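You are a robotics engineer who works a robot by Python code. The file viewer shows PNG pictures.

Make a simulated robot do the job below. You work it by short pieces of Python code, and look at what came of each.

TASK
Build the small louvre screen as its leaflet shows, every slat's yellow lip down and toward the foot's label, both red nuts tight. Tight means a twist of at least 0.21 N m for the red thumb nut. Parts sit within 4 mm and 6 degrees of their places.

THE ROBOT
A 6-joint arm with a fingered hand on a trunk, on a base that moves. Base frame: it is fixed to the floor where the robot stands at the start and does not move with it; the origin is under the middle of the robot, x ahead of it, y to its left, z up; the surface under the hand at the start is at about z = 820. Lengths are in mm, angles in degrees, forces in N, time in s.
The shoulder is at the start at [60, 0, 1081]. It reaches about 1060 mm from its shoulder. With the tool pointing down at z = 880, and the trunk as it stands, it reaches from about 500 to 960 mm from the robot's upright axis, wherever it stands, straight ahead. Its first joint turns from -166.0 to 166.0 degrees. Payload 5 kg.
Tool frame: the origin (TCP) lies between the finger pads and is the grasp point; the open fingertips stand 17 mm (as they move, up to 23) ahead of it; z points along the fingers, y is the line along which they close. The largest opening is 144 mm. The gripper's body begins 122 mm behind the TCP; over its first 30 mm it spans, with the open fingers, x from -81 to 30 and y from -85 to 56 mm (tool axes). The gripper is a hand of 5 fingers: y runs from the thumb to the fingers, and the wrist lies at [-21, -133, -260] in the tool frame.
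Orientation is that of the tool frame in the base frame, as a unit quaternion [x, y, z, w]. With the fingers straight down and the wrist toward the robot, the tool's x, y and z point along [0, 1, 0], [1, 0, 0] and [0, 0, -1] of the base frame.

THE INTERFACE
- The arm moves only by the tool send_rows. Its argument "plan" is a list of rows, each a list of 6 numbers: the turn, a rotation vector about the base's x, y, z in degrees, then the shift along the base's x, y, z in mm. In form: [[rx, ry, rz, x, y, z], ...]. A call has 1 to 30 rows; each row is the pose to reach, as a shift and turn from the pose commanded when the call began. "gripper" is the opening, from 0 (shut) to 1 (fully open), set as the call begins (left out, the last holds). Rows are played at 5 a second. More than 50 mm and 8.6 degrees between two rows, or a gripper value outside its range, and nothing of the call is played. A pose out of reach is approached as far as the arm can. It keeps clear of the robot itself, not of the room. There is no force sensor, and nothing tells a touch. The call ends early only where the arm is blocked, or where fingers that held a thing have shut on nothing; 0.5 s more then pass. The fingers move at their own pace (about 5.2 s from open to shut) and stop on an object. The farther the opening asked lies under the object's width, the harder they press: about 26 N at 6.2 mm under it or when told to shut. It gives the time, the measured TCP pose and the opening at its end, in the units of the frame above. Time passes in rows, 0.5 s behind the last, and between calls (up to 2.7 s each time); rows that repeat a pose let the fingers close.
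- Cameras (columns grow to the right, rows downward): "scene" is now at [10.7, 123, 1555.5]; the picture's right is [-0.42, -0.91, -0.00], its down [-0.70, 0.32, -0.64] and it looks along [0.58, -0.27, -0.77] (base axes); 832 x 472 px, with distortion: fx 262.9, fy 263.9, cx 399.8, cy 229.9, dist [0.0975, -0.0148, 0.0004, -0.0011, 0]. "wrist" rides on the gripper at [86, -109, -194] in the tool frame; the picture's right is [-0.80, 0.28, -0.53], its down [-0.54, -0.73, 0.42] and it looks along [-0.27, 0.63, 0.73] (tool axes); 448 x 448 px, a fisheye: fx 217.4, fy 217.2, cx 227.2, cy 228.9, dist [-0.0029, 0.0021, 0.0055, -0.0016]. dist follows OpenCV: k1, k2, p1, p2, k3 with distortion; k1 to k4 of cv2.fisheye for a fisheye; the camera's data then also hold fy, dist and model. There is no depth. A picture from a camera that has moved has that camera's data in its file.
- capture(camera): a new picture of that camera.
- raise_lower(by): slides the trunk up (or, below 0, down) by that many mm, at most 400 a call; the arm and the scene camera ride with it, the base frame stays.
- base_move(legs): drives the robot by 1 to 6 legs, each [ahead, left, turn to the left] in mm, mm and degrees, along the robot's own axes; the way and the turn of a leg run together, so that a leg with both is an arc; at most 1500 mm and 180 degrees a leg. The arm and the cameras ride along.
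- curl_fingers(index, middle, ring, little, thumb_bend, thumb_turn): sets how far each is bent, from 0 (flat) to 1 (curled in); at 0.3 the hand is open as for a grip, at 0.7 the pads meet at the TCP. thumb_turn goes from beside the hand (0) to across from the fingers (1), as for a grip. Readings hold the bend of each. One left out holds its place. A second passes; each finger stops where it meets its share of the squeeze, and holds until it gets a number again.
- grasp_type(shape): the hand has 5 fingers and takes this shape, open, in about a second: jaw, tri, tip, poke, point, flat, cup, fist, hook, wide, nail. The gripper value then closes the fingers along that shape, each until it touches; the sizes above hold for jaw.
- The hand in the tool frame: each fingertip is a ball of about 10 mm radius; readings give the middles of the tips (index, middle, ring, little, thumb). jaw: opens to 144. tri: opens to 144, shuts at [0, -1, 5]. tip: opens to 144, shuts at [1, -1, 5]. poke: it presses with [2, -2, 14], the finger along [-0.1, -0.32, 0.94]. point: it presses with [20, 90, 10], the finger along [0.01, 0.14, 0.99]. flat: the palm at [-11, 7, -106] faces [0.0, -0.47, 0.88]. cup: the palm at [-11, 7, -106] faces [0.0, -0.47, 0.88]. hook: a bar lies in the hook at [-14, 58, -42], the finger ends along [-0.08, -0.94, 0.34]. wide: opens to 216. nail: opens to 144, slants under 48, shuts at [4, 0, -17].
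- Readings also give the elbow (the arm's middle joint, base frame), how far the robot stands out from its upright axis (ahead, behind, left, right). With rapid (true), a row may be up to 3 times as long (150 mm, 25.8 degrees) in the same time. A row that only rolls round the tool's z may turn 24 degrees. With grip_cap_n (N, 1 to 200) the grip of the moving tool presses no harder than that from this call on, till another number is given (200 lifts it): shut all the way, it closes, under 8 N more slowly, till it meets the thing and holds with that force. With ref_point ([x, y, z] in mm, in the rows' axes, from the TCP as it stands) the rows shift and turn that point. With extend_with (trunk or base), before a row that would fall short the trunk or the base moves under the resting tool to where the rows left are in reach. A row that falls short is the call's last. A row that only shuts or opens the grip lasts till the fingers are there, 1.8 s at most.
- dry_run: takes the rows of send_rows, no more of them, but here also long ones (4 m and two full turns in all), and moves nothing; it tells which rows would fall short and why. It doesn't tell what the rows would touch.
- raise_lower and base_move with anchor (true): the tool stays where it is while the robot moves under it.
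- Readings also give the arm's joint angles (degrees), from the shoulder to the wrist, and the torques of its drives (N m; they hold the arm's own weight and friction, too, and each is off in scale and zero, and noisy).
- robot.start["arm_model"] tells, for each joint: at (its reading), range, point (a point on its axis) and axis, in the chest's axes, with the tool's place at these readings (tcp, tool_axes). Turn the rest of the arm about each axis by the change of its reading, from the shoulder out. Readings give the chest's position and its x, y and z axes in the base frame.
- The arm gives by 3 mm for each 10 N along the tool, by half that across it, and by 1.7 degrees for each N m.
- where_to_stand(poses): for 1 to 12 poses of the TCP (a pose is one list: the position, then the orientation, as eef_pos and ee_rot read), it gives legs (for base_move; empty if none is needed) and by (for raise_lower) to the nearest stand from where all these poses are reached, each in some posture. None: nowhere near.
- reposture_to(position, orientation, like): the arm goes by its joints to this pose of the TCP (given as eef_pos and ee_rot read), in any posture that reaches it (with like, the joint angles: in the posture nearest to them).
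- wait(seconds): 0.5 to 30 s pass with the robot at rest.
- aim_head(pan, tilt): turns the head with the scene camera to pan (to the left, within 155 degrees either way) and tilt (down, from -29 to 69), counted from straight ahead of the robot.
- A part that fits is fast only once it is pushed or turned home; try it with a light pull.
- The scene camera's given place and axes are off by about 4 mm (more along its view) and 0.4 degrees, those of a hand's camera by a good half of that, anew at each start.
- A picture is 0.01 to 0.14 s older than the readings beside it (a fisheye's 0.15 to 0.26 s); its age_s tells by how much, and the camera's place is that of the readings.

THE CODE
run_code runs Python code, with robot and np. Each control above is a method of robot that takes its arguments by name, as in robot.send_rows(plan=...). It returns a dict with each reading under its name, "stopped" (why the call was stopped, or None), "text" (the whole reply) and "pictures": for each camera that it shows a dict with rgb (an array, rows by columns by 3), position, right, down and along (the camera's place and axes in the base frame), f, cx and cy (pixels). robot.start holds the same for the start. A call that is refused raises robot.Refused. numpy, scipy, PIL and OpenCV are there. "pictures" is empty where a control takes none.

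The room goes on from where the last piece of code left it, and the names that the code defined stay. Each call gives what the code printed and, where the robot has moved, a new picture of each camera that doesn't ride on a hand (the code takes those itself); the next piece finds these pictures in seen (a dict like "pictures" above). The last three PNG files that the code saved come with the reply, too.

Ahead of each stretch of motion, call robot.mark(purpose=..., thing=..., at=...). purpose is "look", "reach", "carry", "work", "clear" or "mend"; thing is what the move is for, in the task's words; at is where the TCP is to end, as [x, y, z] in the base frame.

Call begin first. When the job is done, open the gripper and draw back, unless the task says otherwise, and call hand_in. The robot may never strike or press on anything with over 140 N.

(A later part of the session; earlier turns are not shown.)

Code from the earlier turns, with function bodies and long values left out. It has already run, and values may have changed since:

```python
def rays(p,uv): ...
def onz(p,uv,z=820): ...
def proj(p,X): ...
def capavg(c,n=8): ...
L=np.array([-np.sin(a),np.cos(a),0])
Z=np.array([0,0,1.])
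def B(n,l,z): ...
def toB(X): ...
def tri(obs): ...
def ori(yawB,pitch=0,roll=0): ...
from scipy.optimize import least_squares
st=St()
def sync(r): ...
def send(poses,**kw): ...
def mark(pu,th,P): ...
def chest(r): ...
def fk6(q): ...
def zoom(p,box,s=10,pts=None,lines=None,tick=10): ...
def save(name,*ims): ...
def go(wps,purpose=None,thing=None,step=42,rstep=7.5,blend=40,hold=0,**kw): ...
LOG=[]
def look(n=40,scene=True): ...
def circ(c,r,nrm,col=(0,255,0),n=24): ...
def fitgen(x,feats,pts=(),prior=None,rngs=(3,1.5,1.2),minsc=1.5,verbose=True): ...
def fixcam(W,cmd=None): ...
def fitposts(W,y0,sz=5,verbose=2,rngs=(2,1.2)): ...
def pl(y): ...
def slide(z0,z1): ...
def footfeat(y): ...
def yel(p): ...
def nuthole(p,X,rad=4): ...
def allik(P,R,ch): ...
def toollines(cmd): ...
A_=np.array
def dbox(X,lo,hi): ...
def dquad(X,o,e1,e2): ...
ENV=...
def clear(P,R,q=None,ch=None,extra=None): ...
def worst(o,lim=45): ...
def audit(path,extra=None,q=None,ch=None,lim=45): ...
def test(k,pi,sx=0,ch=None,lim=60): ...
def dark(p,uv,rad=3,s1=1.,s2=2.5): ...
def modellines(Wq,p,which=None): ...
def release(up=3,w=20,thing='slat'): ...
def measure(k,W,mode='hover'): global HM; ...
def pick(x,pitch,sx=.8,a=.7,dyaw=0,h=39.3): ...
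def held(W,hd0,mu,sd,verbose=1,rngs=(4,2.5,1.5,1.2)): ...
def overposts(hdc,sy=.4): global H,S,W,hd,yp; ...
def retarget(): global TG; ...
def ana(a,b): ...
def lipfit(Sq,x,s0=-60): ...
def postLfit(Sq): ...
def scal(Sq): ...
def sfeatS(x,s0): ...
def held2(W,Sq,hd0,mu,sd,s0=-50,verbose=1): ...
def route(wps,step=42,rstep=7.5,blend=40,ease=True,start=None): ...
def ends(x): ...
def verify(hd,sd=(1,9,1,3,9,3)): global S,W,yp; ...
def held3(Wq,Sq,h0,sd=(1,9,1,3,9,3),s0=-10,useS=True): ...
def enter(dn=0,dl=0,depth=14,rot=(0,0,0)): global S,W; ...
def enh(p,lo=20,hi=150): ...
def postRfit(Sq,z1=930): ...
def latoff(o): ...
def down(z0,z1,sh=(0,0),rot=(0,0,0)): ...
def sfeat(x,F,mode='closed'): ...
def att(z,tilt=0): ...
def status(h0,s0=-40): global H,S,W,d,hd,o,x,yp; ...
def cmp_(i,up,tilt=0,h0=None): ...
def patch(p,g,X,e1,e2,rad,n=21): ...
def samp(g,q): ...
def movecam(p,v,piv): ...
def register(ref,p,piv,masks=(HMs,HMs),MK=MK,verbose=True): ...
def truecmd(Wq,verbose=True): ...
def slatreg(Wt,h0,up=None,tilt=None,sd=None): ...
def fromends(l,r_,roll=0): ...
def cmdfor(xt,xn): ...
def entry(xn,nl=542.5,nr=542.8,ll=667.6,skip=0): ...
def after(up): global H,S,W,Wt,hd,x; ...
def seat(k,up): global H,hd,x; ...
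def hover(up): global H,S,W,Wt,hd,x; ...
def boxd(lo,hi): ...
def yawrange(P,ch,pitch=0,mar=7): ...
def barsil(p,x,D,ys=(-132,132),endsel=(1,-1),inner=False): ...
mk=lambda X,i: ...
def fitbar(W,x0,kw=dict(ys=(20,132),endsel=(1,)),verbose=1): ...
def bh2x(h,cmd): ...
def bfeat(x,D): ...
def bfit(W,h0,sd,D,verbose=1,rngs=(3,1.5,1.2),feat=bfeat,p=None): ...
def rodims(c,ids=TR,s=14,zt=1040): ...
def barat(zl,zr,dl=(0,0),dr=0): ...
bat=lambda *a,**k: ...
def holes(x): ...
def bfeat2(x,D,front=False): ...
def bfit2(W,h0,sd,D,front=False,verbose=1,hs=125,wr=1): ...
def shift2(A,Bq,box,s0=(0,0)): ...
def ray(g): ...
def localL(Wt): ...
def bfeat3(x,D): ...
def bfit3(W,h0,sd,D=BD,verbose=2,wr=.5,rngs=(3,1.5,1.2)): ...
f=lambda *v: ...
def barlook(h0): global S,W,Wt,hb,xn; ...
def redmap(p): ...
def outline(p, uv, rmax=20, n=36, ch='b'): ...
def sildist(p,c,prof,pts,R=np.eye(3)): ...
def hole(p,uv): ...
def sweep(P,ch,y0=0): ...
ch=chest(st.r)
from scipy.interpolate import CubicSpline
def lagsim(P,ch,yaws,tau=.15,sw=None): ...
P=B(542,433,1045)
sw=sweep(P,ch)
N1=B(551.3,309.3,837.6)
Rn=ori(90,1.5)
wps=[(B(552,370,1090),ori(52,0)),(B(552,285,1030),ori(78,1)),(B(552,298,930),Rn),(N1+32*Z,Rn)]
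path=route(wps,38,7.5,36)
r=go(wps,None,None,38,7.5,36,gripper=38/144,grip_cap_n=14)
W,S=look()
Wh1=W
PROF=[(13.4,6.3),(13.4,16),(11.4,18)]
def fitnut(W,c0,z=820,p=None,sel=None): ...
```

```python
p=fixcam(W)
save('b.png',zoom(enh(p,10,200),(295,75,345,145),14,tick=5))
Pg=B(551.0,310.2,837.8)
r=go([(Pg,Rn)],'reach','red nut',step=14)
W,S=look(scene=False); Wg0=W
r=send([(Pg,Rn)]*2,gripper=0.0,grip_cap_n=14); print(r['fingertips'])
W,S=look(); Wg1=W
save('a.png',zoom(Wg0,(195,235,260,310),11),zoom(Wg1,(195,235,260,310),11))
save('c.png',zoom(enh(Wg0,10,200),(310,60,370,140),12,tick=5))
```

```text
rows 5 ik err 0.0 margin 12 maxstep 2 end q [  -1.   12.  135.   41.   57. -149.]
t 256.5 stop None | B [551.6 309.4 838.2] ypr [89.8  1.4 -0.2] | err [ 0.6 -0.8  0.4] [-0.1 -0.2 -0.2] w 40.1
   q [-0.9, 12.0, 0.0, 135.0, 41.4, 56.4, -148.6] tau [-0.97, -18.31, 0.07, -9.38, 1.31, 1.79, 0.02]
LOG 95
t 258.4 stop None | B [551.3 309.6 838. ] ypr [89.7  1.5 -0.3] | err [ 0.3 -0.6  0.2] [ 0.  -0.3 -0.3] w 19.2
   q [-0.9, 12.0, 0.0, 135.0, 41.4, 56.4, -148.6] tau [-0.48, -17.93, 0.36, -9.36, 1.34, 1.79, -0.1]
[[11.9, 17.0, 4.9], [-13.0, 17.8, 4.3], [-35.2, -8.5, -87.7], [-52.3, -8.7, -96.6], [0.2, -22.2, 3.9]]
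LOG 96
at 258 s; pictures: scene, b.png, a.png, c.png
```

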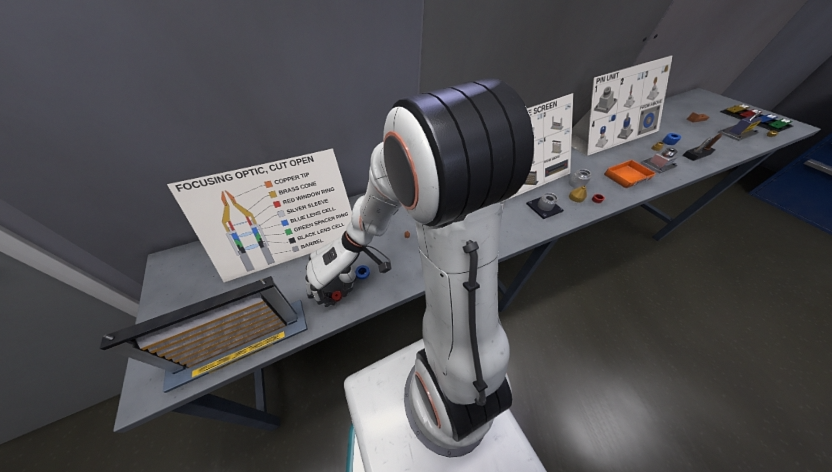

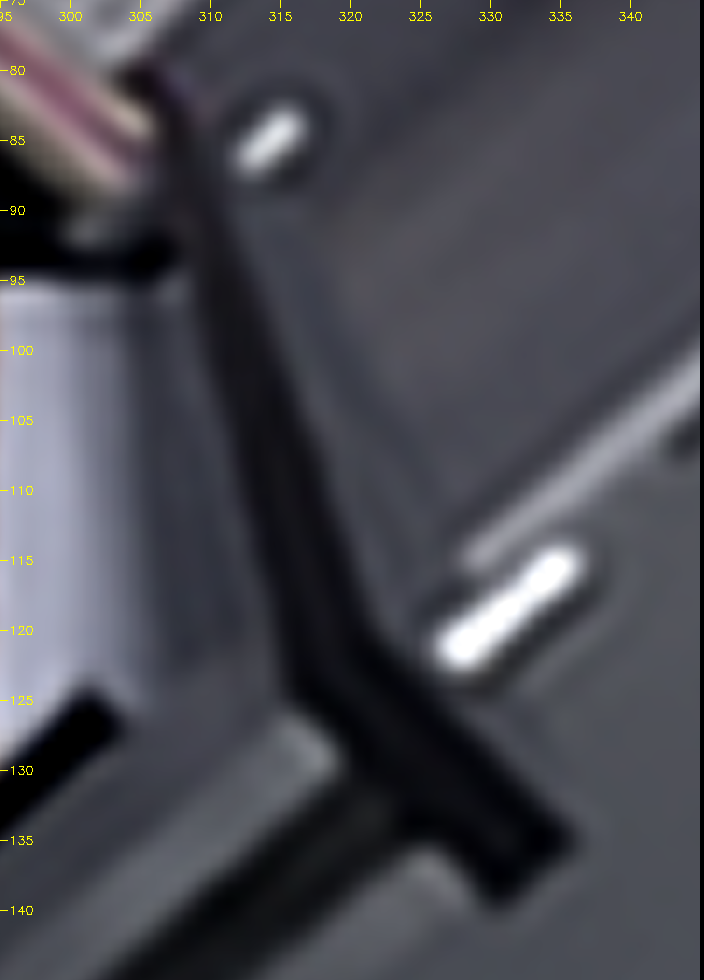

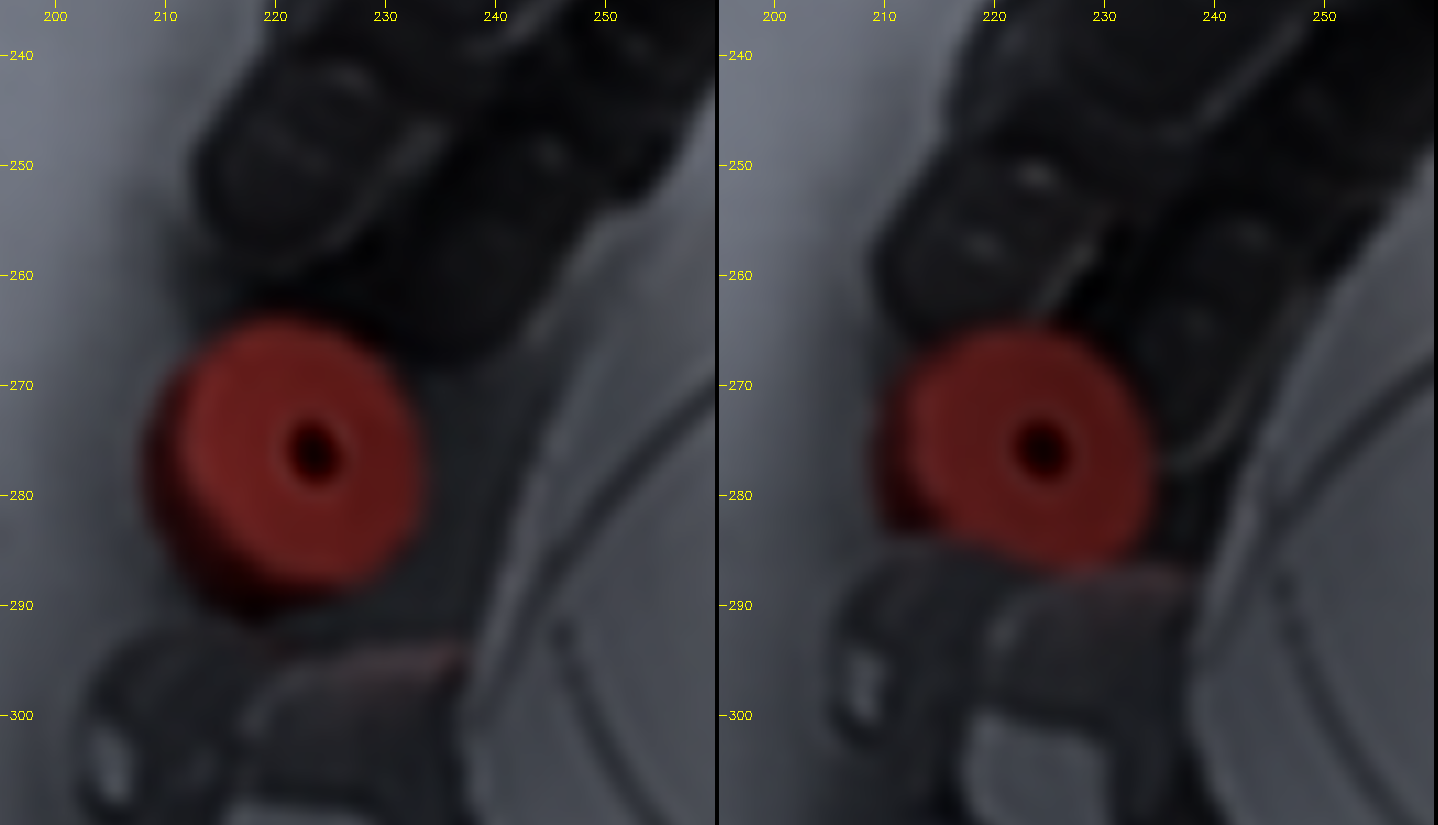

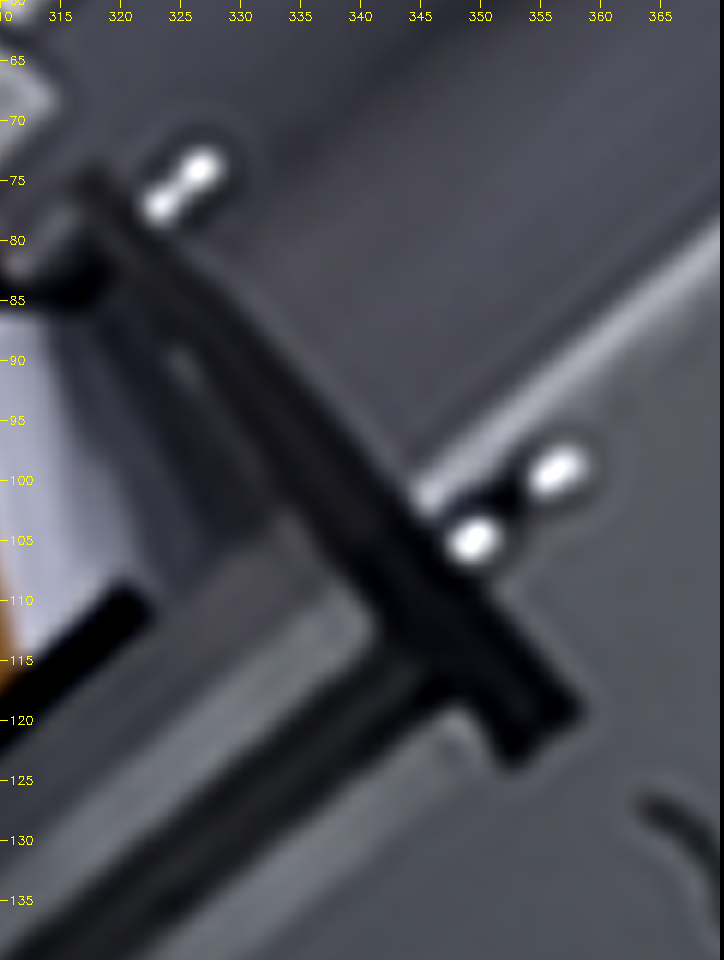

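```python
def onl(p,uv,l):
    d=rays(p,uv); o=p['position']; t=(l-o@L)/(d@L); return toB(o+d*t[:,None])
p=fixcam(Wh1); print(onl(p,A_([(336.3,114.6),(326.3,122.6)]),433),onl(p,A_([(336.7,135.2),(330.6,140.5)]),418))
p=fixcam(Wg0); print(onl(p,A_([(358.3,97.4),(347.3,106.7)]),433),onl(p,A_([(359.2,119.2),(352.7,124.8)]),418))
def nuthand(W,zt=-0.0,uv=(224.3,276)):
    p=fixcam(W); P,R=W['cmd']; u=hole(p,A_(uv)); d=R.T@rays(p,u)[0]; o=R.T@(p['position']-P); return o+d*(zt-o[2])/d[2],u
print(nuthand(Wg0,.3),nuthand(Wg1,.3))
Ph=B(542,433,1068)+ori(125)@A_([-20,0,0])
wps=[(st.P+B(0,-2,60),Rn),(B(556,315,1020),ori(100,1)),(B(560,370,1080),ori(115,1)),(Ph,ori(125,1.5))]
path=route(wps,40,7.5,30); print(toB(Ph)); audit([(st.P,st.R)]+path,lim=70); print([toB(p_[0]).round() for p_ in path])
```

```text
[[ 542.08  433.   1042.64]
 [ 541.51  433.   1027.85]] [[ 554.43  418.   1028.73]
 [ 554.67  418.   1019.6 ]]
[[ 542.88  433.   1042.67]
 [ 542.79  433.   1026.28]] [[ 555.85  418.   1027.4 ]
 [ 556.09  418.   1017.98]]
(array([-1.64, -1.38,  0.3 ]), array([223.44, 276.08])) (array([-2.58, -0.55,  0.3 ]), array([224.36, 275.85]))
[ 558.38  444.47 1068.  ]
rows 12 ik 0.0 margin 12 end [ -21.    8.  102.    7.  100. -143.] {'postR': (38, 'fing', 0.95), 'rodR': (16, 'fing', 0.89), 'bench': (1, 'thumb', 0.0), 'stack': (27, 'thumb', 0.95)}
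[array([551., 309., 860.]), array([551., 309., 896.]), array([552., 310., 933.]), array([554., 312., 969.]), array([ 555.,  316., 1006.]), array([ 557.,  332., 1038.]), array([ 559.,  357., 1065.]), array([ 559.,  391., 1076.]), array([ 559.,  427., 1071.]), array([ 558.,  444., 1068.]), array([ 558.,  444., 1068.])]
at 258 s; pictures: none, as the robot has not moved
```

```python
Y0=130
Ph=B(542,433,1068)+ori(Y0)@A_([-16,0,0])
wps=[(st.P+B(0,-2,60),Rn),(B(554,312,1025),ori(102,1.5)),(B(556,365,1085),ori(118,1.5)),(Ph+8*Z-20*L,ori(Y0-2,1.5)),(Ph,ori(Y0,1.5))]
r=go(wps,'carry','red nut',36,7.5,24); print(r['fingertips'])
if r['stopped']: sync(r)
W,S=look(); Wr1=W; print(nuthand(W,.3))
p=fixcam(W)
save('a.png',zoom(enh(p,5,150),(170,235,250,310),12,tick=5,lines=circ(B(542,433,1043),3,Z,(255,0,255))+circ(B(542,433,1027),4.2,Z,(0,255,0))),zoom(S,(240,255,290,305),16,tick=5))
```

```text
rows 12 ik err 0.0 margin 12 maxstep 7 end q [ -22.    9.  100.    4.  103. -148.]
t 261.3 stop None | B [ 555.1  443.7 1068.7] ypr [129.9   1.5   0.3] | err [0.8 0.4 0.7] [-0.2  0.2 -0.1] w 19.1
   q [-22.0, 9.0, 0.0, 100.3, 4.3, 103.3, -147.9] tau [-0.26, -21.28, 0.37, -14.46, 2.19, 1.8, 0.06]
[[11.9, 17.0, 4.9], [-13.0, 17.8, 4.3], [-35.7, -7.6, -93.4], [-52.2, -8.4, -99.9], [0.2, -22.2, 3.9]]
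LOG 97
(array([-2.6 , -0.62,  0.3 ]), array([224.35, 275.91]))
at 261 s; pictures: scene, a.png
```

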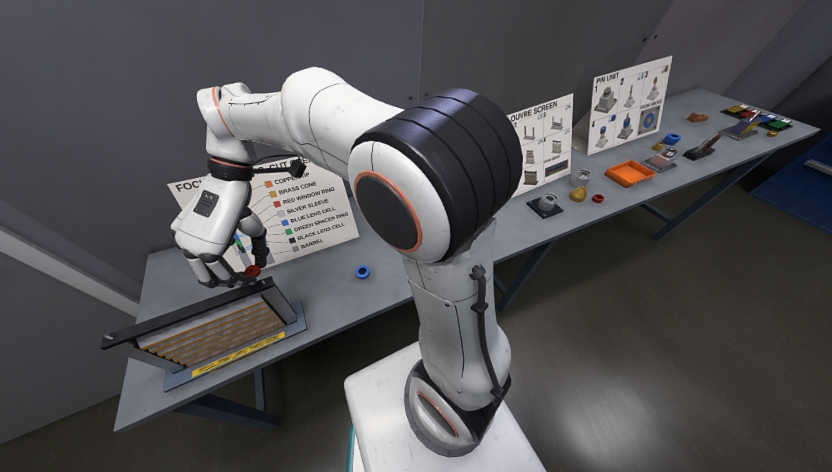

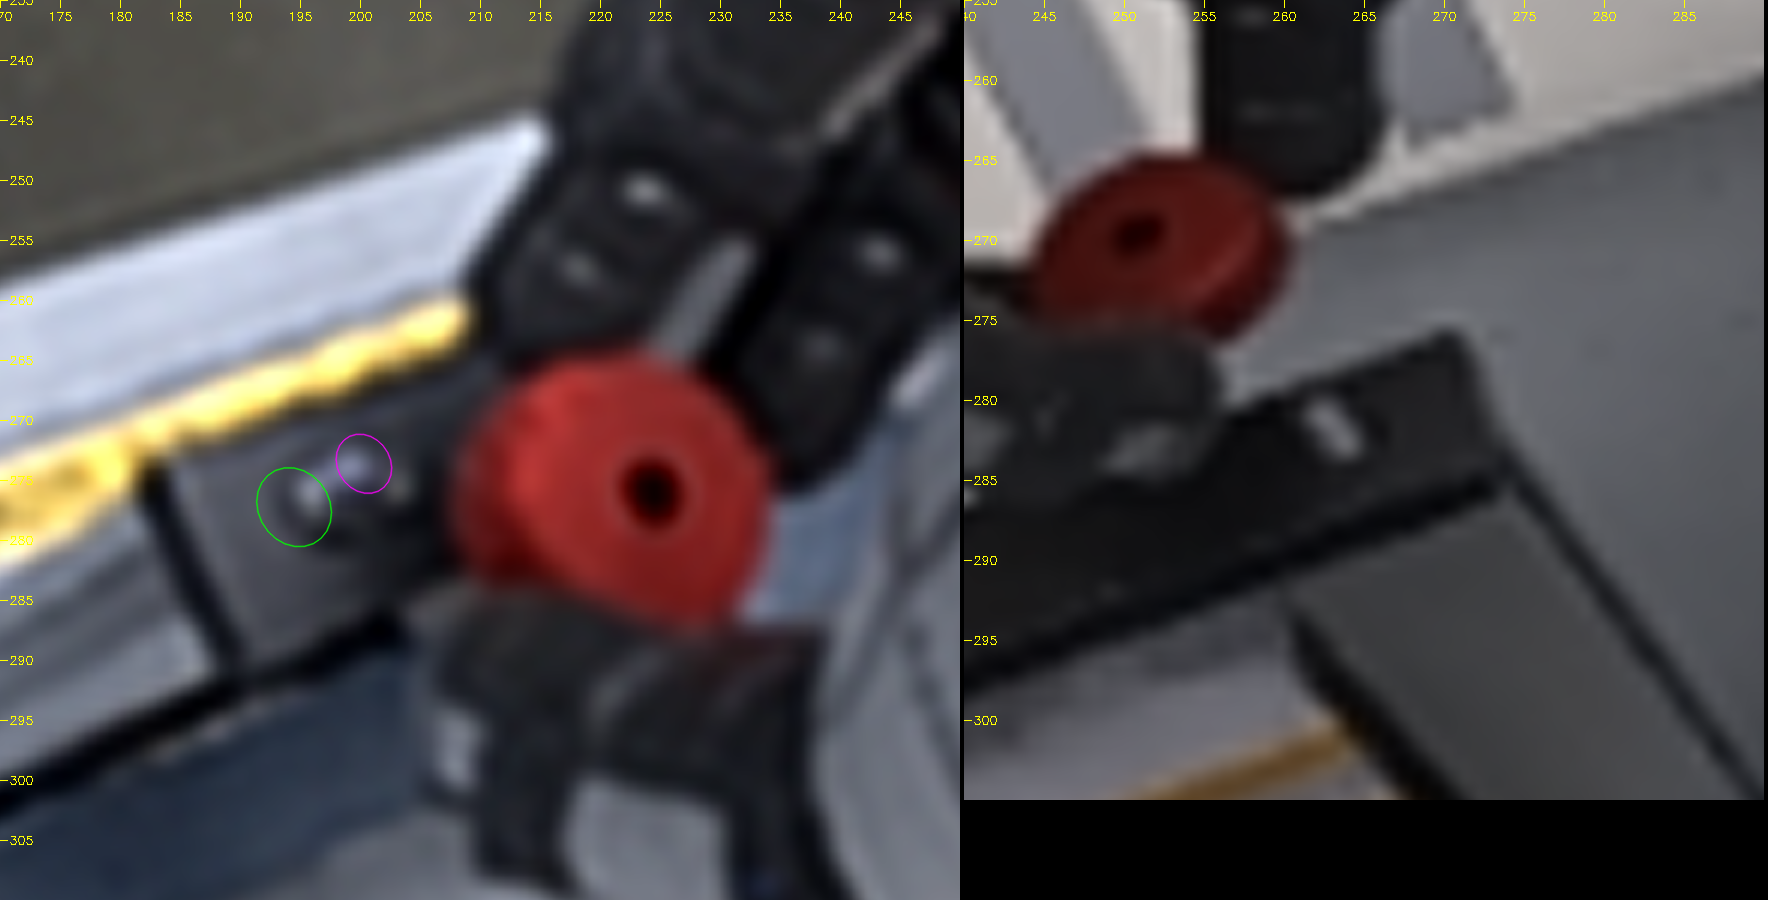

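```python
S=capavg('scene',40)
un=hole(S,A_([250.7,269.5])); uw=nuthand(W)[1]; print(un)
Xn=W['cmd'][0]+W['cmd'][1]@nuthand(W,.3)[0]
off=un-proj(S,Xn)[0]; print('scene offset px',off)
def bedge(v,s=-1):
    f=lambda a,b,c:B(v[0]+a,v[1]+b,v[2]+c)
    return f
v=fitgen([543,435,1027],[(p,lambda v:(lambda f:[(f(-12.1,-12,0),f(-12.1,8,0),'edge',3),(f(-9,-15,-8),f(9,-15,-8),'edge',3),(f(-9,-15,0),f(9,-15,0),'up',3)])(bedge(v)))],prior=lambda v:(v[2:]-1027)*3,verbose=2,rngs=(1.5,1.2))
for uw_,us_ in (((202.3,275.2),(261.6,279.3)),((196.5,278.3),(264.7,283.5))):
    X_,e=tri([(p,A_(uw_)),(S,A_(us_)-off)]); print(toB(X_),e)
S2=dict(S); S2['cx']=S['cx']+off[0]; S2['cy']=S['cy']+off[1]
def rodl(c): return circ(B(c[0],c[1],1043),3,Z,(255,0,255))+circ(B(c[0],c[1],1027),3,Z,(0,255,0))
save('a.png',zoom(enh(p,5,90),(186,264,214,290),30,tick=2),zoom(enh(S,5,90),(252,270,278,294),30,tick=2))
save('b.png',zoom(enh(p,5,90),(186,264,214,290),30,tick=2,lines=rodl((544,435))),zoom(enh(S2,5,90),(252,270,278,294),30,tick=2,lines=rodl((544,435))))
```

```text
[250.73 269.57]
scene offset px [-0.25  1.64]
fit [ 543.28  435.89 1027.  ] 
 sd [0.13 0.09 0.05]
[[-0.1, -0.0, 0.1], [0.0, 0.1, 0.0], [-0.1, 0.0, -0.0], [0.0]]
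[ 544.32  435.75 1040.1 ] [array([-0.42,  0.11]), array([-0.27,  0.  ])]
[ 543.71  436.22 1023.03] [array([-0.7 ,  0.15]), array([-0.47, -0.01])]
at 261 s; pictures: a.png, b.png
```

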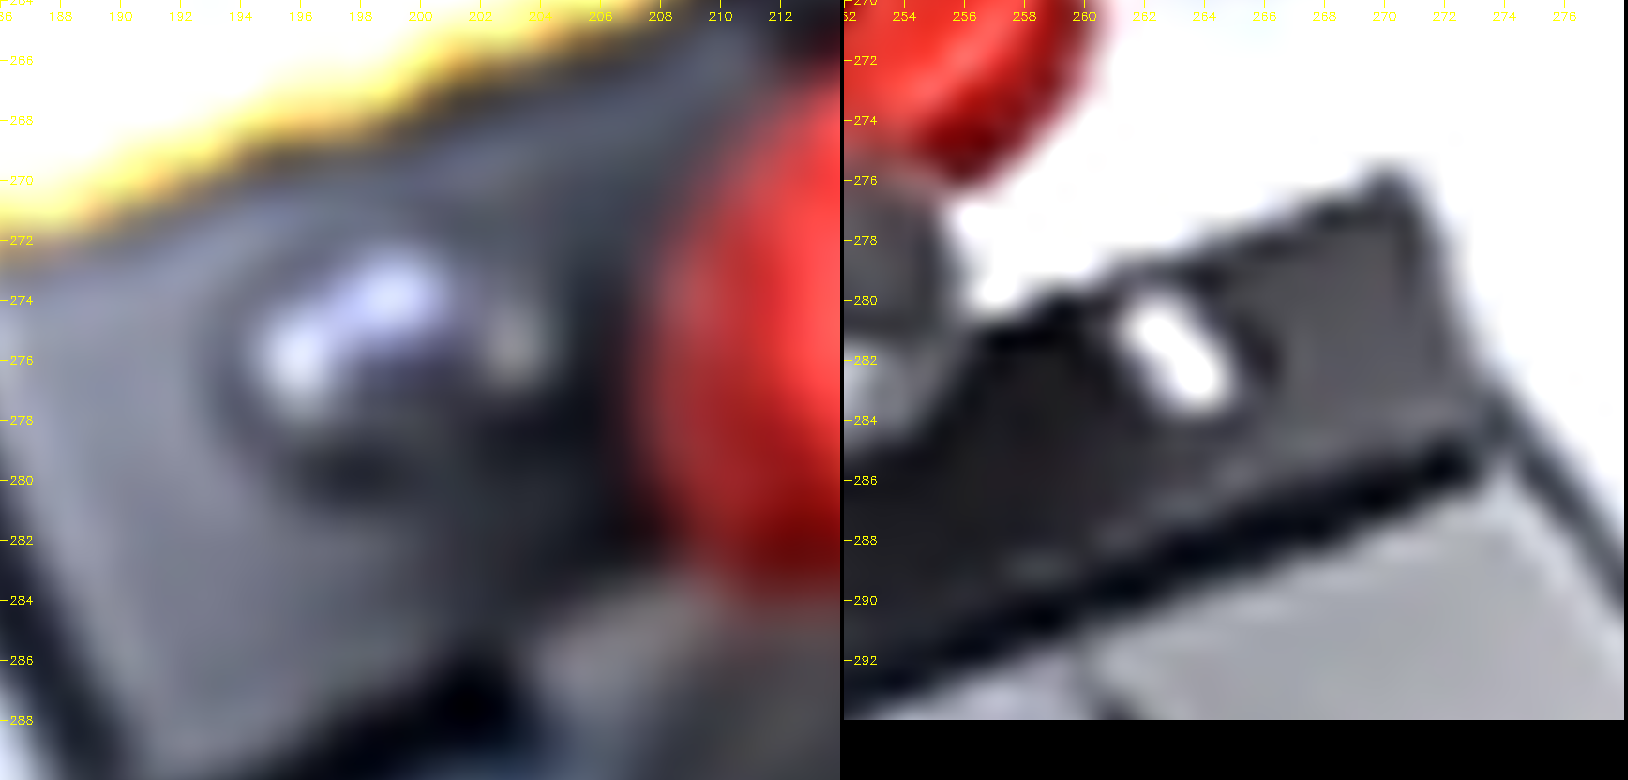

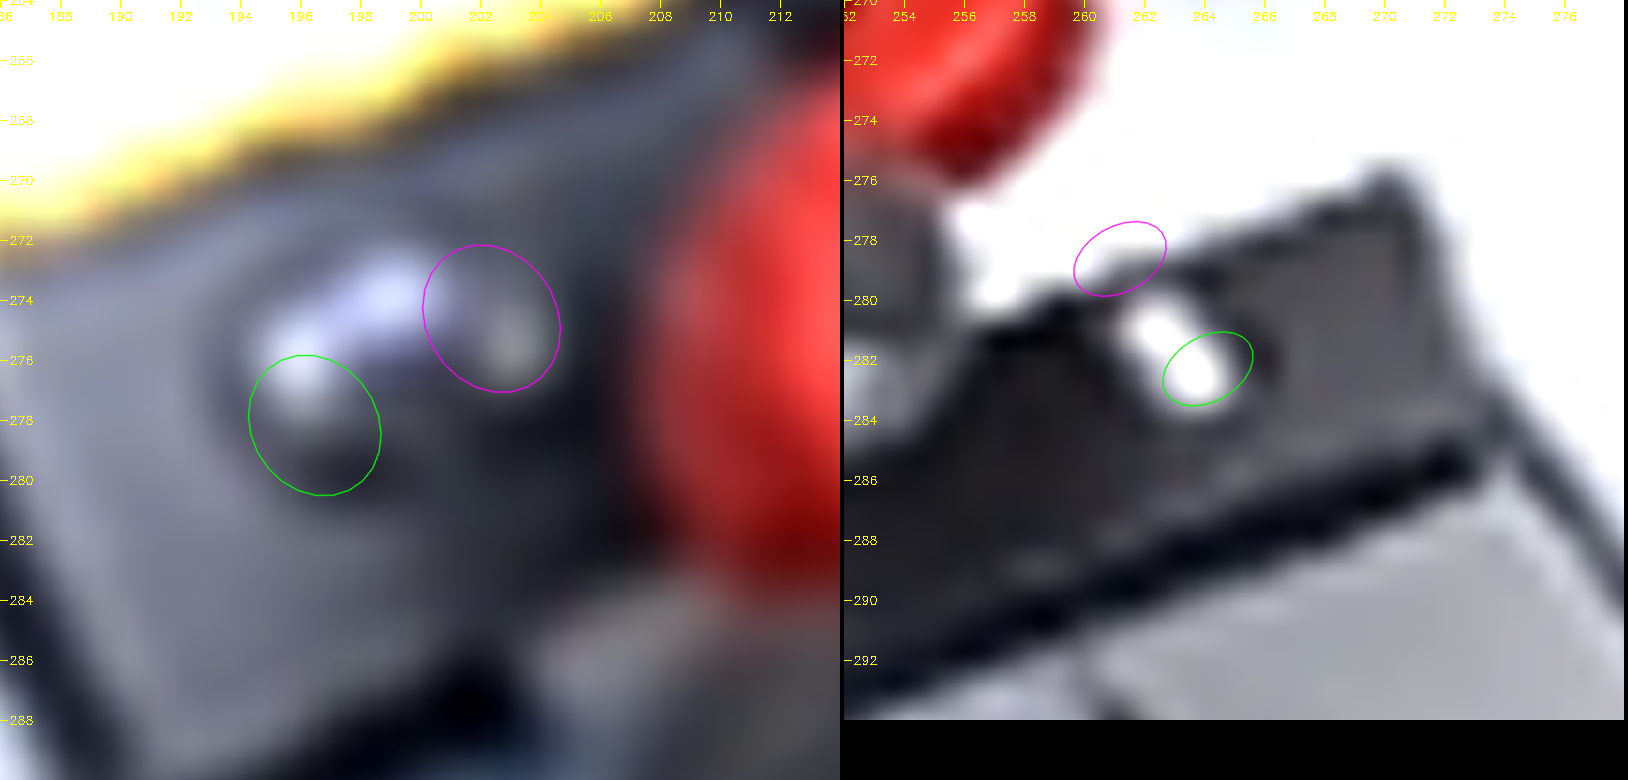

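```python
fw=lambda v:(lambda f:[(f(-12.1,-12,0),f(-12.1,8,0),'edge',3),(f(-9,-15,-8),f(9,-15,-8),'edge',3),(f(-9,-15,0),f(9,-15,0),'up',3)])(bedge(v))
fs=lambda v:(lambda f:[(f(12.1,-12,0),f(12.1,-3,0),'edge',2),(f(-9,-15,0),f(9,-15,0),'edge',2),(f(-12.1,-10,-4),f(-12.1,40,-4),'dip',4)])(bedge(v))
v2=fitgen([543,435.8,1026],[(p,fw),(S2,fs)],verbose=2,rngs=(1.5,1.2))
print('nut top',toB(Xn))
nb=st.P+st.R@A_([-2.6,-.6,.3])-18*Z; print('nut bottom',toB(nb))
```

```text
fit [ 543.22  436.11 1026.57] 
 sd [0.11 0.18 0.31]
[[-0.1, -0.0, 0.1], [0.0, 0.1, 0.0], [-0.2, 0.0, -0.0], [0.2, 0.1], [0.0, -0.0, -0.2, -0.1]]
nut top [ 556.64  444.49 1067.68]
nut bottom [ 556.63  444.5  1049.68]
at 261 s; pictures: none, as the robot has not moved
```

```python
P1=st.P+B(-13.6,-9.2,-5.5)
r=send([(st.P+B(-7,-4.8,-1),st.R),(st.P+B(-12.5,-8.5,-3.5),st.R),(P1+.1*Z,st.R),(P1,st.R)])
def nutlook(v0=(543.2,436.1,1026.6),fit=True):
    global W,S,S2,p,Xn
    W,S=look(); p=fixcam(W); nh,uw=nuthand(W,.3); Xn=W['cmd'][0]+W['cmd'][1]@nh
    un=hole(S,proj(S,Xn)[0]+off); o=un-proj(S,Xn)[0]; S2=dict(S); S2['cx']=S['cx']+o[0]; S2['cy']=S['cy']+o[1]
    print('nut in hand',nh,'world',toB(Xn),'scene px',un)
    if fit: v=fitgen(v0,[(p,fw),(S2,fs2)],prior=lambda v:(v[2:]-v0[2])*.1,verbose=2,rngs=(2.5,1.5,1.2)); print('nut - bar hole',toB(Xn)-v)
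    save('a.png',zoom(enh(p,5,150),(180,240,250,310),12,tick=5),zoom(enh(S,5,150),(240,255,290,305),16,tick=5))
fs2=lambda v:fs(v)[1:]
fw=lambda v:(lambda f:[(f(-12.1,-13,0),f(-12.1,-7,0),'edge',1),(f(-9,-15,-8),f(7,-15,-8),'edge',3),(f(-9,-15,0),f(7,-15,0),'up',3)])(bedge(v))
nutlook()
```

```text
t 262.4 stop None | B [ 540.5  433.5 1061.4] ypr [129.9   1.7   0. ] | err [-0.1 -0.6 -1.1] [ 0.2  0.2 -0.1] w 19.1
   q [-21.5, 6.8, 0.0, 103.9, 4.8, 102.3, -148.7] tau [-0.77, -20.92, 0.31, -14.2, 2.18, 2.08, -0.02]
LOG 98
nut in hand [-2.57 -0.77  0.3 ] world [ 543.12  435.16 1062.18] scene px [255.87 271.95]
fit [ 544.04  433.68 1030.21] 
 sd [0.17 0.36 0.62]
[[0.0], [-0.1, -0.0, -0.1], [-0.0, 0.3], [0.4], [-0.2, 0.5, 0.2, -0.3], [0.4]]
nut - bar hole [-0.93  1.48 31.97]
at 262 s; pictures: scene, a.png
```

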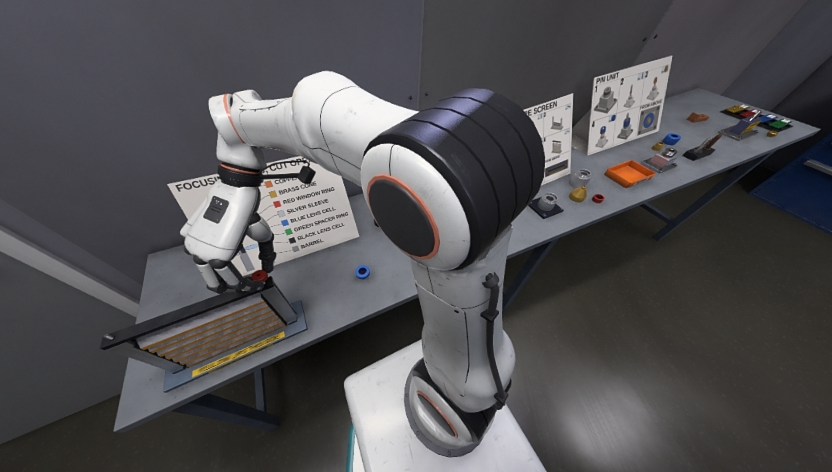

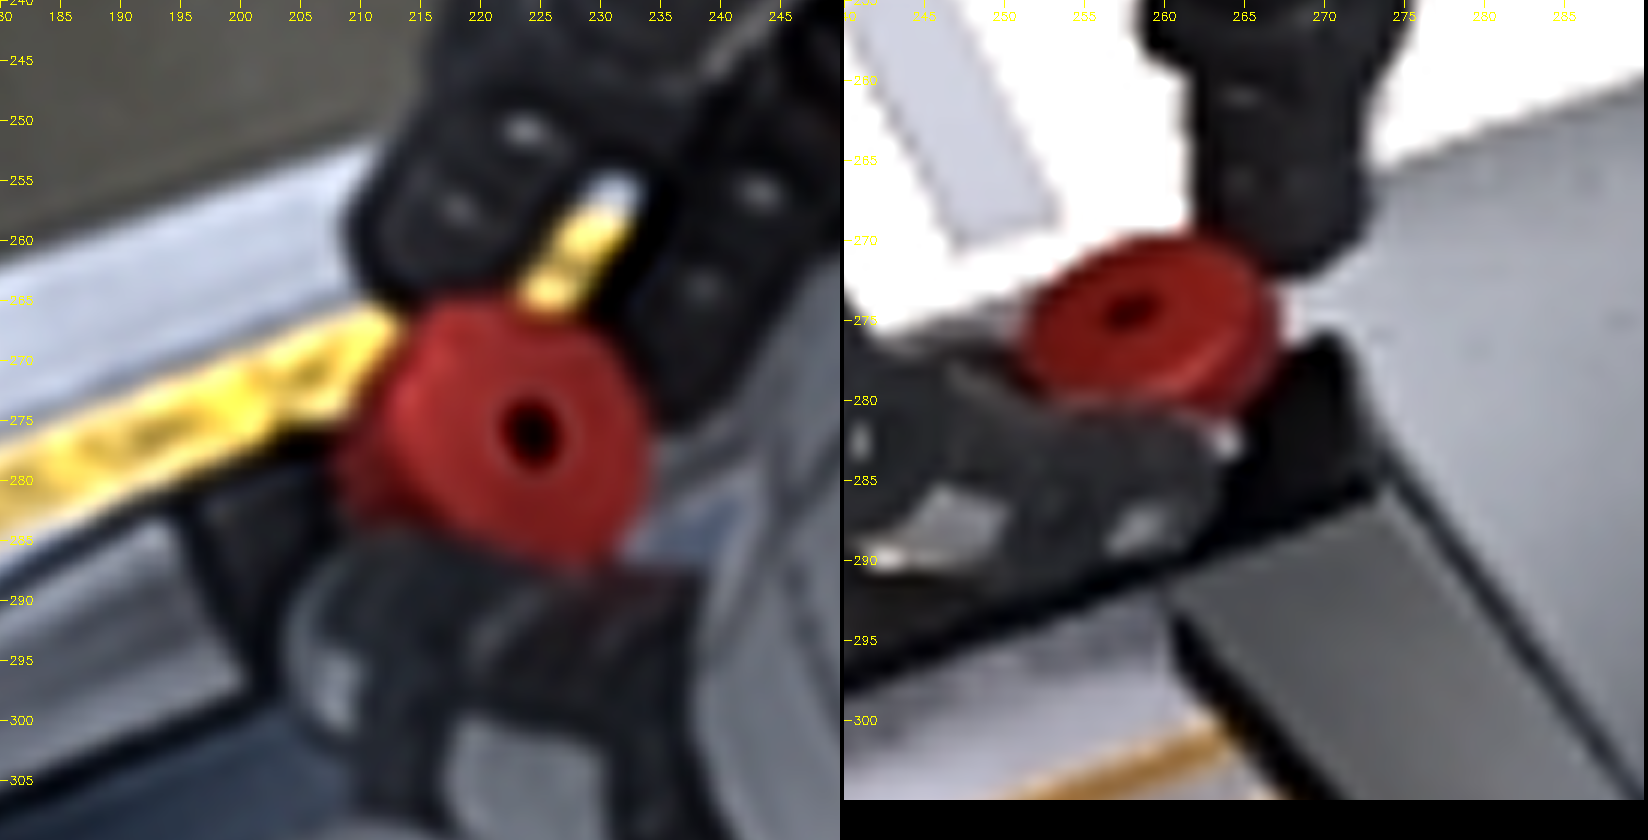

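```python
def hole(p,uv,rad=2):
    q=dict(p); a=p['rgbf'][...,0]; x0,y0=int(round(uv[0])),int(round(uv[1])); q['rgbf']=np.minimum(a,np.percentile(a[y0-3:y0+4,x0-3:x0+4],70))[...,None]; return dark(q,uv,rad,.8,1.7)
def nutan(W,S,v0=(543.2,436.1,1026.6),fit=True):
    global S2,p,Xn
    p=fixcam(W); nh,uw=nuthand(W,.3); Xn=W['cmd'][0]+W['cmd'][1]@nh
    un=hole(S,proj(S,Xn)[0]+off); o=un-proj(S,Xn)[0]; S2=dict(S); S2['cx']=S['cx']+o[0]; S2['cy']=S['cy']+o[1]
    print('nut in hand',nh,'world',toB(Xn),'scene px',un,o)
    if fit: v=fitgen(v0,[(p,fw),(S2,fs2)],prior=lambda v:(v[2:]-v0[2])*.1,verbose=2,rngs=(2.5,1.5,1.2)); print('nut - bar hole',toB(Xn)-v)
nutan(*LOG[97]); nutan(*LOG[98])
```

```text
nut in hand [-2.71 -0.66  0.3 ] world [ 556.75  444.53 1067.68] scene px [250.74 269.64] [-0.22  1.75]
fit [ 543.05  435.94 1026.9 ] 
 sd [0.16 0.21 0.37]
[[-0.0], [0.0, 0.0, 0.1], [-0.2, -0.0, 0.0], [0.1, 0.1, -0.1, -0.0], [0.0]]
nut - bar hole [13.7   8.59 40.78]
nut in hand [-2.67 -0.78  0.3 ] world [ 543.2   435.2  1062.18] scene px [257.97 274.48] [0.28 1.75]
fit [ 543.76  435.62 1026.72] 
 sd [0.17 0.23 0.37]
[[0.0], [-0.1, 0.0, -0.1], [-0.1, 0.2], [0.3], [-0.0, 0.0, -0.0, -0.1], [0.0]]
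nut - bar hole [-0.56 -0.42 35.46]
at 262 s; pictures: none, as the robot has not moved
```

```python
def nutlook(fit=True):
    global W,S
    W,S=look(); nutan(W,S,fit=fit)
    save('a.png',zoom(enh(p,5,150),(180,240,250,310),12,tick=5),zoom(enh(S,5,150),(240,255,290,305),16,tick=5))
P1=st.P+B(.3,-.3,-4.5)
mark('carry','red nut',P1)
r=send([(st.P+B(.3,-.3,-1.8),st.R),(P1+.1*Z,st.R),(P1,st.R)]); print(r['fingertips']); nutlook()
```

```text
t 263.9 stop None | B [ 542.1  434.3 1057.6] ypr [129.9   1.8   0. ] | err [ 1.2  0.5 -0.4] [ 0.2  0.2 -0.1] w 19.3
   q [-21.3, 7.0, 0.0, 104.2, 5.1, 101.8, -149.0] tau [0.82, -20.49, 0.34, -14.46, 1.43, 1.65, -0.06]
[[11.4, 17.2, 5.6], [-12.4, 19.3, 5.0], [-35.7, -7.6, -93.4], [-52.2, -8.4, -99.9], [-0.8, -21.4, 4.1]]
LOG 99
nut in hand [-2.66 -0.63  0.3 ] world [ 543.39  435.02 1057.68] scene px [258.92 275.32] [0.16 1.64]
fit [ 543.63  436.08 1025.8 ] 
 sd [0.17 0.27 0.43]
[[0.0], [-0.2, -0.0, -0.2], [-0.0, 0.3, 0.1], [0.3], [0.1, -0.2, -0.1, 0.1], [-0.1]]
nut - bar hole [-0.25 -1.06 31.89]
at 264 s; pictures: scene, a.png
```

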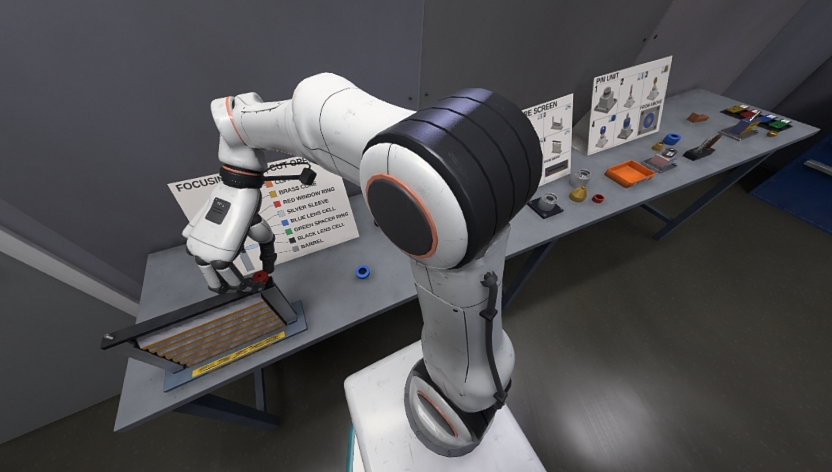

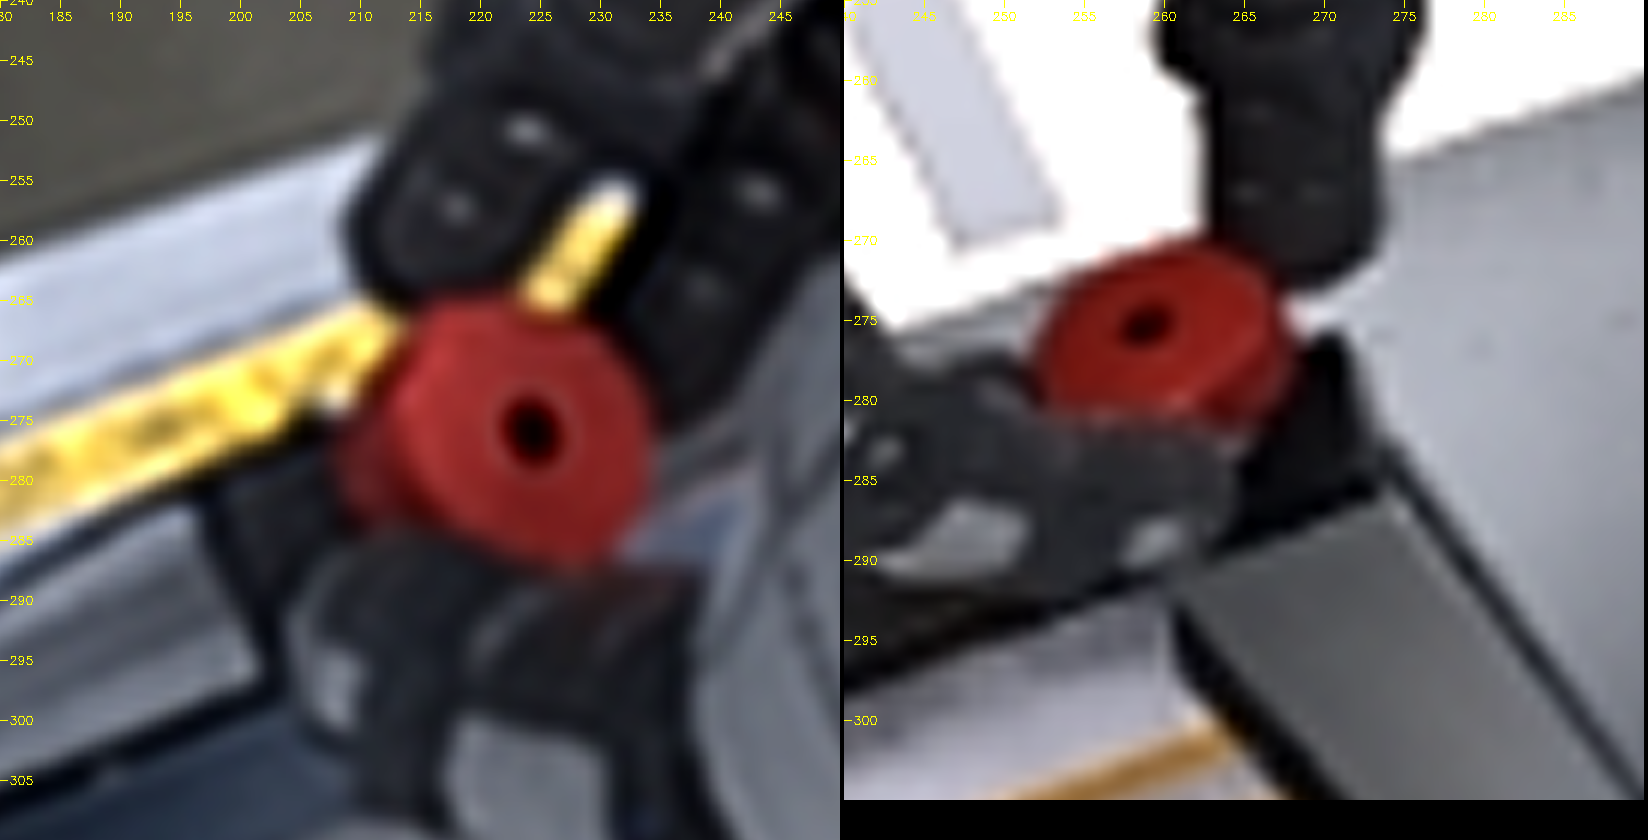

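```python
def jac(r):
    q=np.array(r['joint angles'])[[0,1,3,4,5,6]]; ch=chest(r); p_,R_,pts,axs=fk6(q)
    return np.hstack([toB(np.cross(axs,p_-pts)@ch[1].T)/1000,toB(axs@ch[1].T)])
def tau6(r): return np.array(r['joint torques'])[[0,1,3,4,5,6]]
# gravity model from earlier free readings
def greg(r):
    q=np.array(r['joint angles'])[[0,1,3,4,5,6]]; p_,R_,pts,axs=fk6(q); A=np.zeros((6,7))
    ms=[(pts[2],1),(pts[4],2),(p_,5)]
    for k,(X_,j) in enumerate(ms):
        for i in range(6):
            if i<=j or (k==1 and i==3): A[i,k]=np.cross(axs[i],X_-pts[i])[2]/1000
    for k in range(3): A[:,3+k]=np.cross(axs,R_[:,k])[:,2]
    A[:3,6]=np.cross(axs[:3],np.cross(axs[2],axs[3]))[:,2]
    return A
free=[LOG[i][0]['r'] for i in (14,15,18,22,23,24,28,29,38,39,40,44,49,53,54,56,60,62,67,69,71,75,79,80,83,84,85,93,94,95,97,98) if 'joint torques' in LOG[i][0]['r']]
GA=np.array([greg(r_) for r_ in free]); GT=np.array([tau6(r_) for r_ in free])
gm=lambda v,A:(A@v[:7])*(1+v[7:13])+v[13:19]
rr=least_squares(lambda v:np.r_[((gm(v,GA)-GT)/A_([.3,.5,.3,.15,.15,.05])).ravel(),v[7:13]/.05],np.zeros(19),loss='soft_l1'); GV=rr.x; SDT=(gm(GV,GA)-GT).std(0); print(GV,SDT)
def force(r,mz=False):
    J=jac(r); d=(tau6(r)-gm(GV,greg(r)))/(1+GV[7:13]); cols=[0,1,2]+([5] if mz else [])
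    A=J[:,cols]/SDT[:,None]; f=-np.linalg.lstsq(A,d/SDT,rcond=None)[0]
    print('   force on hand (n,l,z%s)'%(',Mz' if mz else ''),f.round(2),'+-',np.sqrt(np.diag(np.linalg.inv(A.T@A))).round(2)); return f
for i in (76,97,98,99): force(LOG[i][0]['r'])
P1=st.P+B(-.3,.4,-3)
r=send([(st.P+B(-.3,.4,-1.5),st.R),(P1,st.R),(P1,st.R)]); force(r); nutlook()
```

```text
[   30.65  1689.93 -1649.53    35.27   222.3    432.54    -0.55    -0.       0.04     0.01    -0.02    -0.03     0.      -0.63     1.06     1.63
     0.05     0.02    -0.12] [0.28 0.57 0.39 0.11 0.1  0.05]
   force on hand (n,l,z) [-1.27  0.55  9.05] +- [0.76 0.27 0.79]
   force on hand (n,l,z) [-0.24  0.42 -0.33] +- [0.39 0.45 0.68]
   force on hand (n,l,z) [ 0.46  0.28 -0.61] +- [0.39 0.46 0.69]
   force on hand (n,l,z) [-1.11  3.1  -0.87] +- [0.39 0.46 0.69]
t 264.6 stop None | B [ 540.1  432.5 1055.2] ypr [129.9   1.8   0. ] | err [-0.6 -1.6  0.2] [ 0.2  0.2 -0.1] w 19.4
   q [-21.3, 7.0, 0.0, 104.6, 5.3, 101.4, -149.0] tau [0.55, -20.32, 0.37, -13.3, 1.42, 1.61, 0.03]
   force on hand (n,l,z) [-0.24  2.81  0.73] +- [0.39 0.46 0.69]
LOG 100
nut in hand [-2.84 -0.39  0.3 ] world [ 543.08  435.72 1054.69] scene px [259.24 276.04] [0.25 1.42]
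fit [ 543.62  436.38 1024.98] 
 sd [0.17 0.31 0.51]
[[0.0], [-0.2, -0.2, -0.1], [-0.0, 0.2, 0.3], [0.3], [0.1, -0.6, -0.2, 0.2], [-0.2]]
nut - bar hole [-0.53 -0.66 29.71]
at 265 s; pictures: scene, a.png
```

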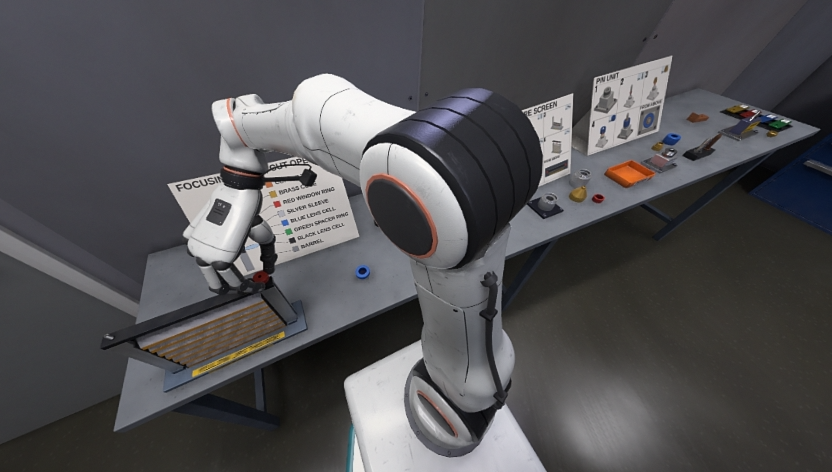

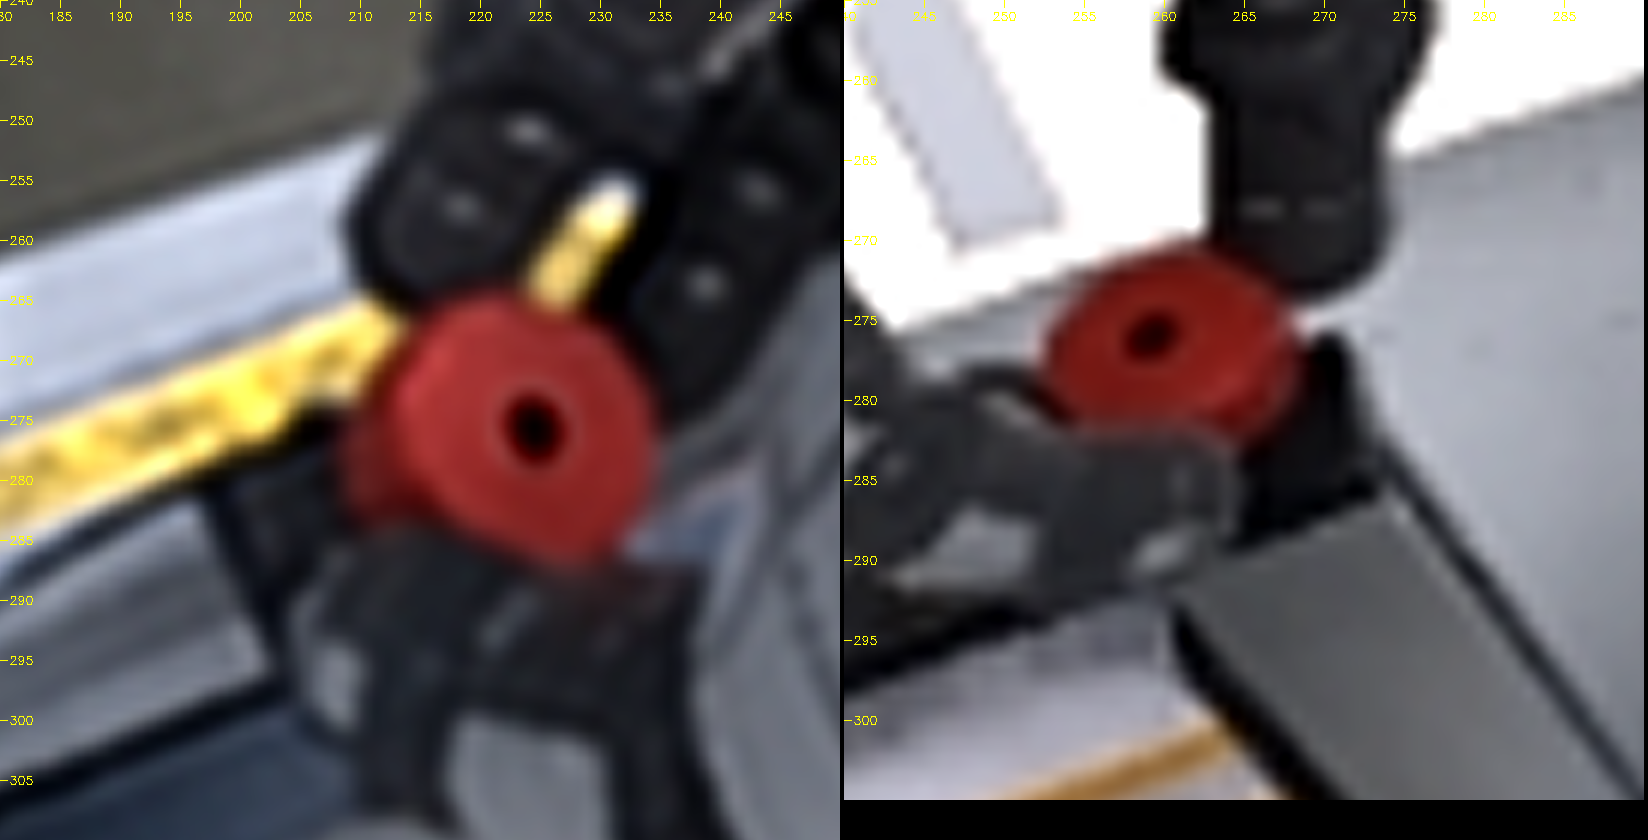

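```python
P1=st.P+B(0,.3,-3)
r=send([(st.P+B(0,.3,-1.8),st.R),(P1,st.R),(P1,st.R)]); force(r); nutlook()
```

```text
t 265.3 stop None | B [ 541.1  433.6 1052.7] ypr [129.9   1.7   0. ] | err [ 0.4 -0.9  0.7] [ 0.2  0.2 -0.1] w 19.4
   q [-21.4, 7.2, 0.0, 104.8, 5.6, 100.8, -149.0] tau [0.11, -20.11, 0.43, -13.3, 1.43, 1.66, 0.03]
   force on hand (n,l,z) [0.12 2.41 1.2 ] +- [0.39 0.46 0.69]
LOG 101
nut in hand [-2.83 -0.43  0.3 ] world [ 543.09  435.98 1051.69] scene px [259.76 277.01] [0.35 1.62]
fit [ 543.29  435.7  1026.45] 
 sd [0.16 0.3  0.48]
[[0.0], [-0.3, -0.2, 0.0], [-0.2, 0.4, 0.6], [0.1], [0.0, -0.6, 0.1], [-0.0]]
nut - bar hole [-0.2   0.28 25.23]
at 265 s; pictures: scene, a.png
```

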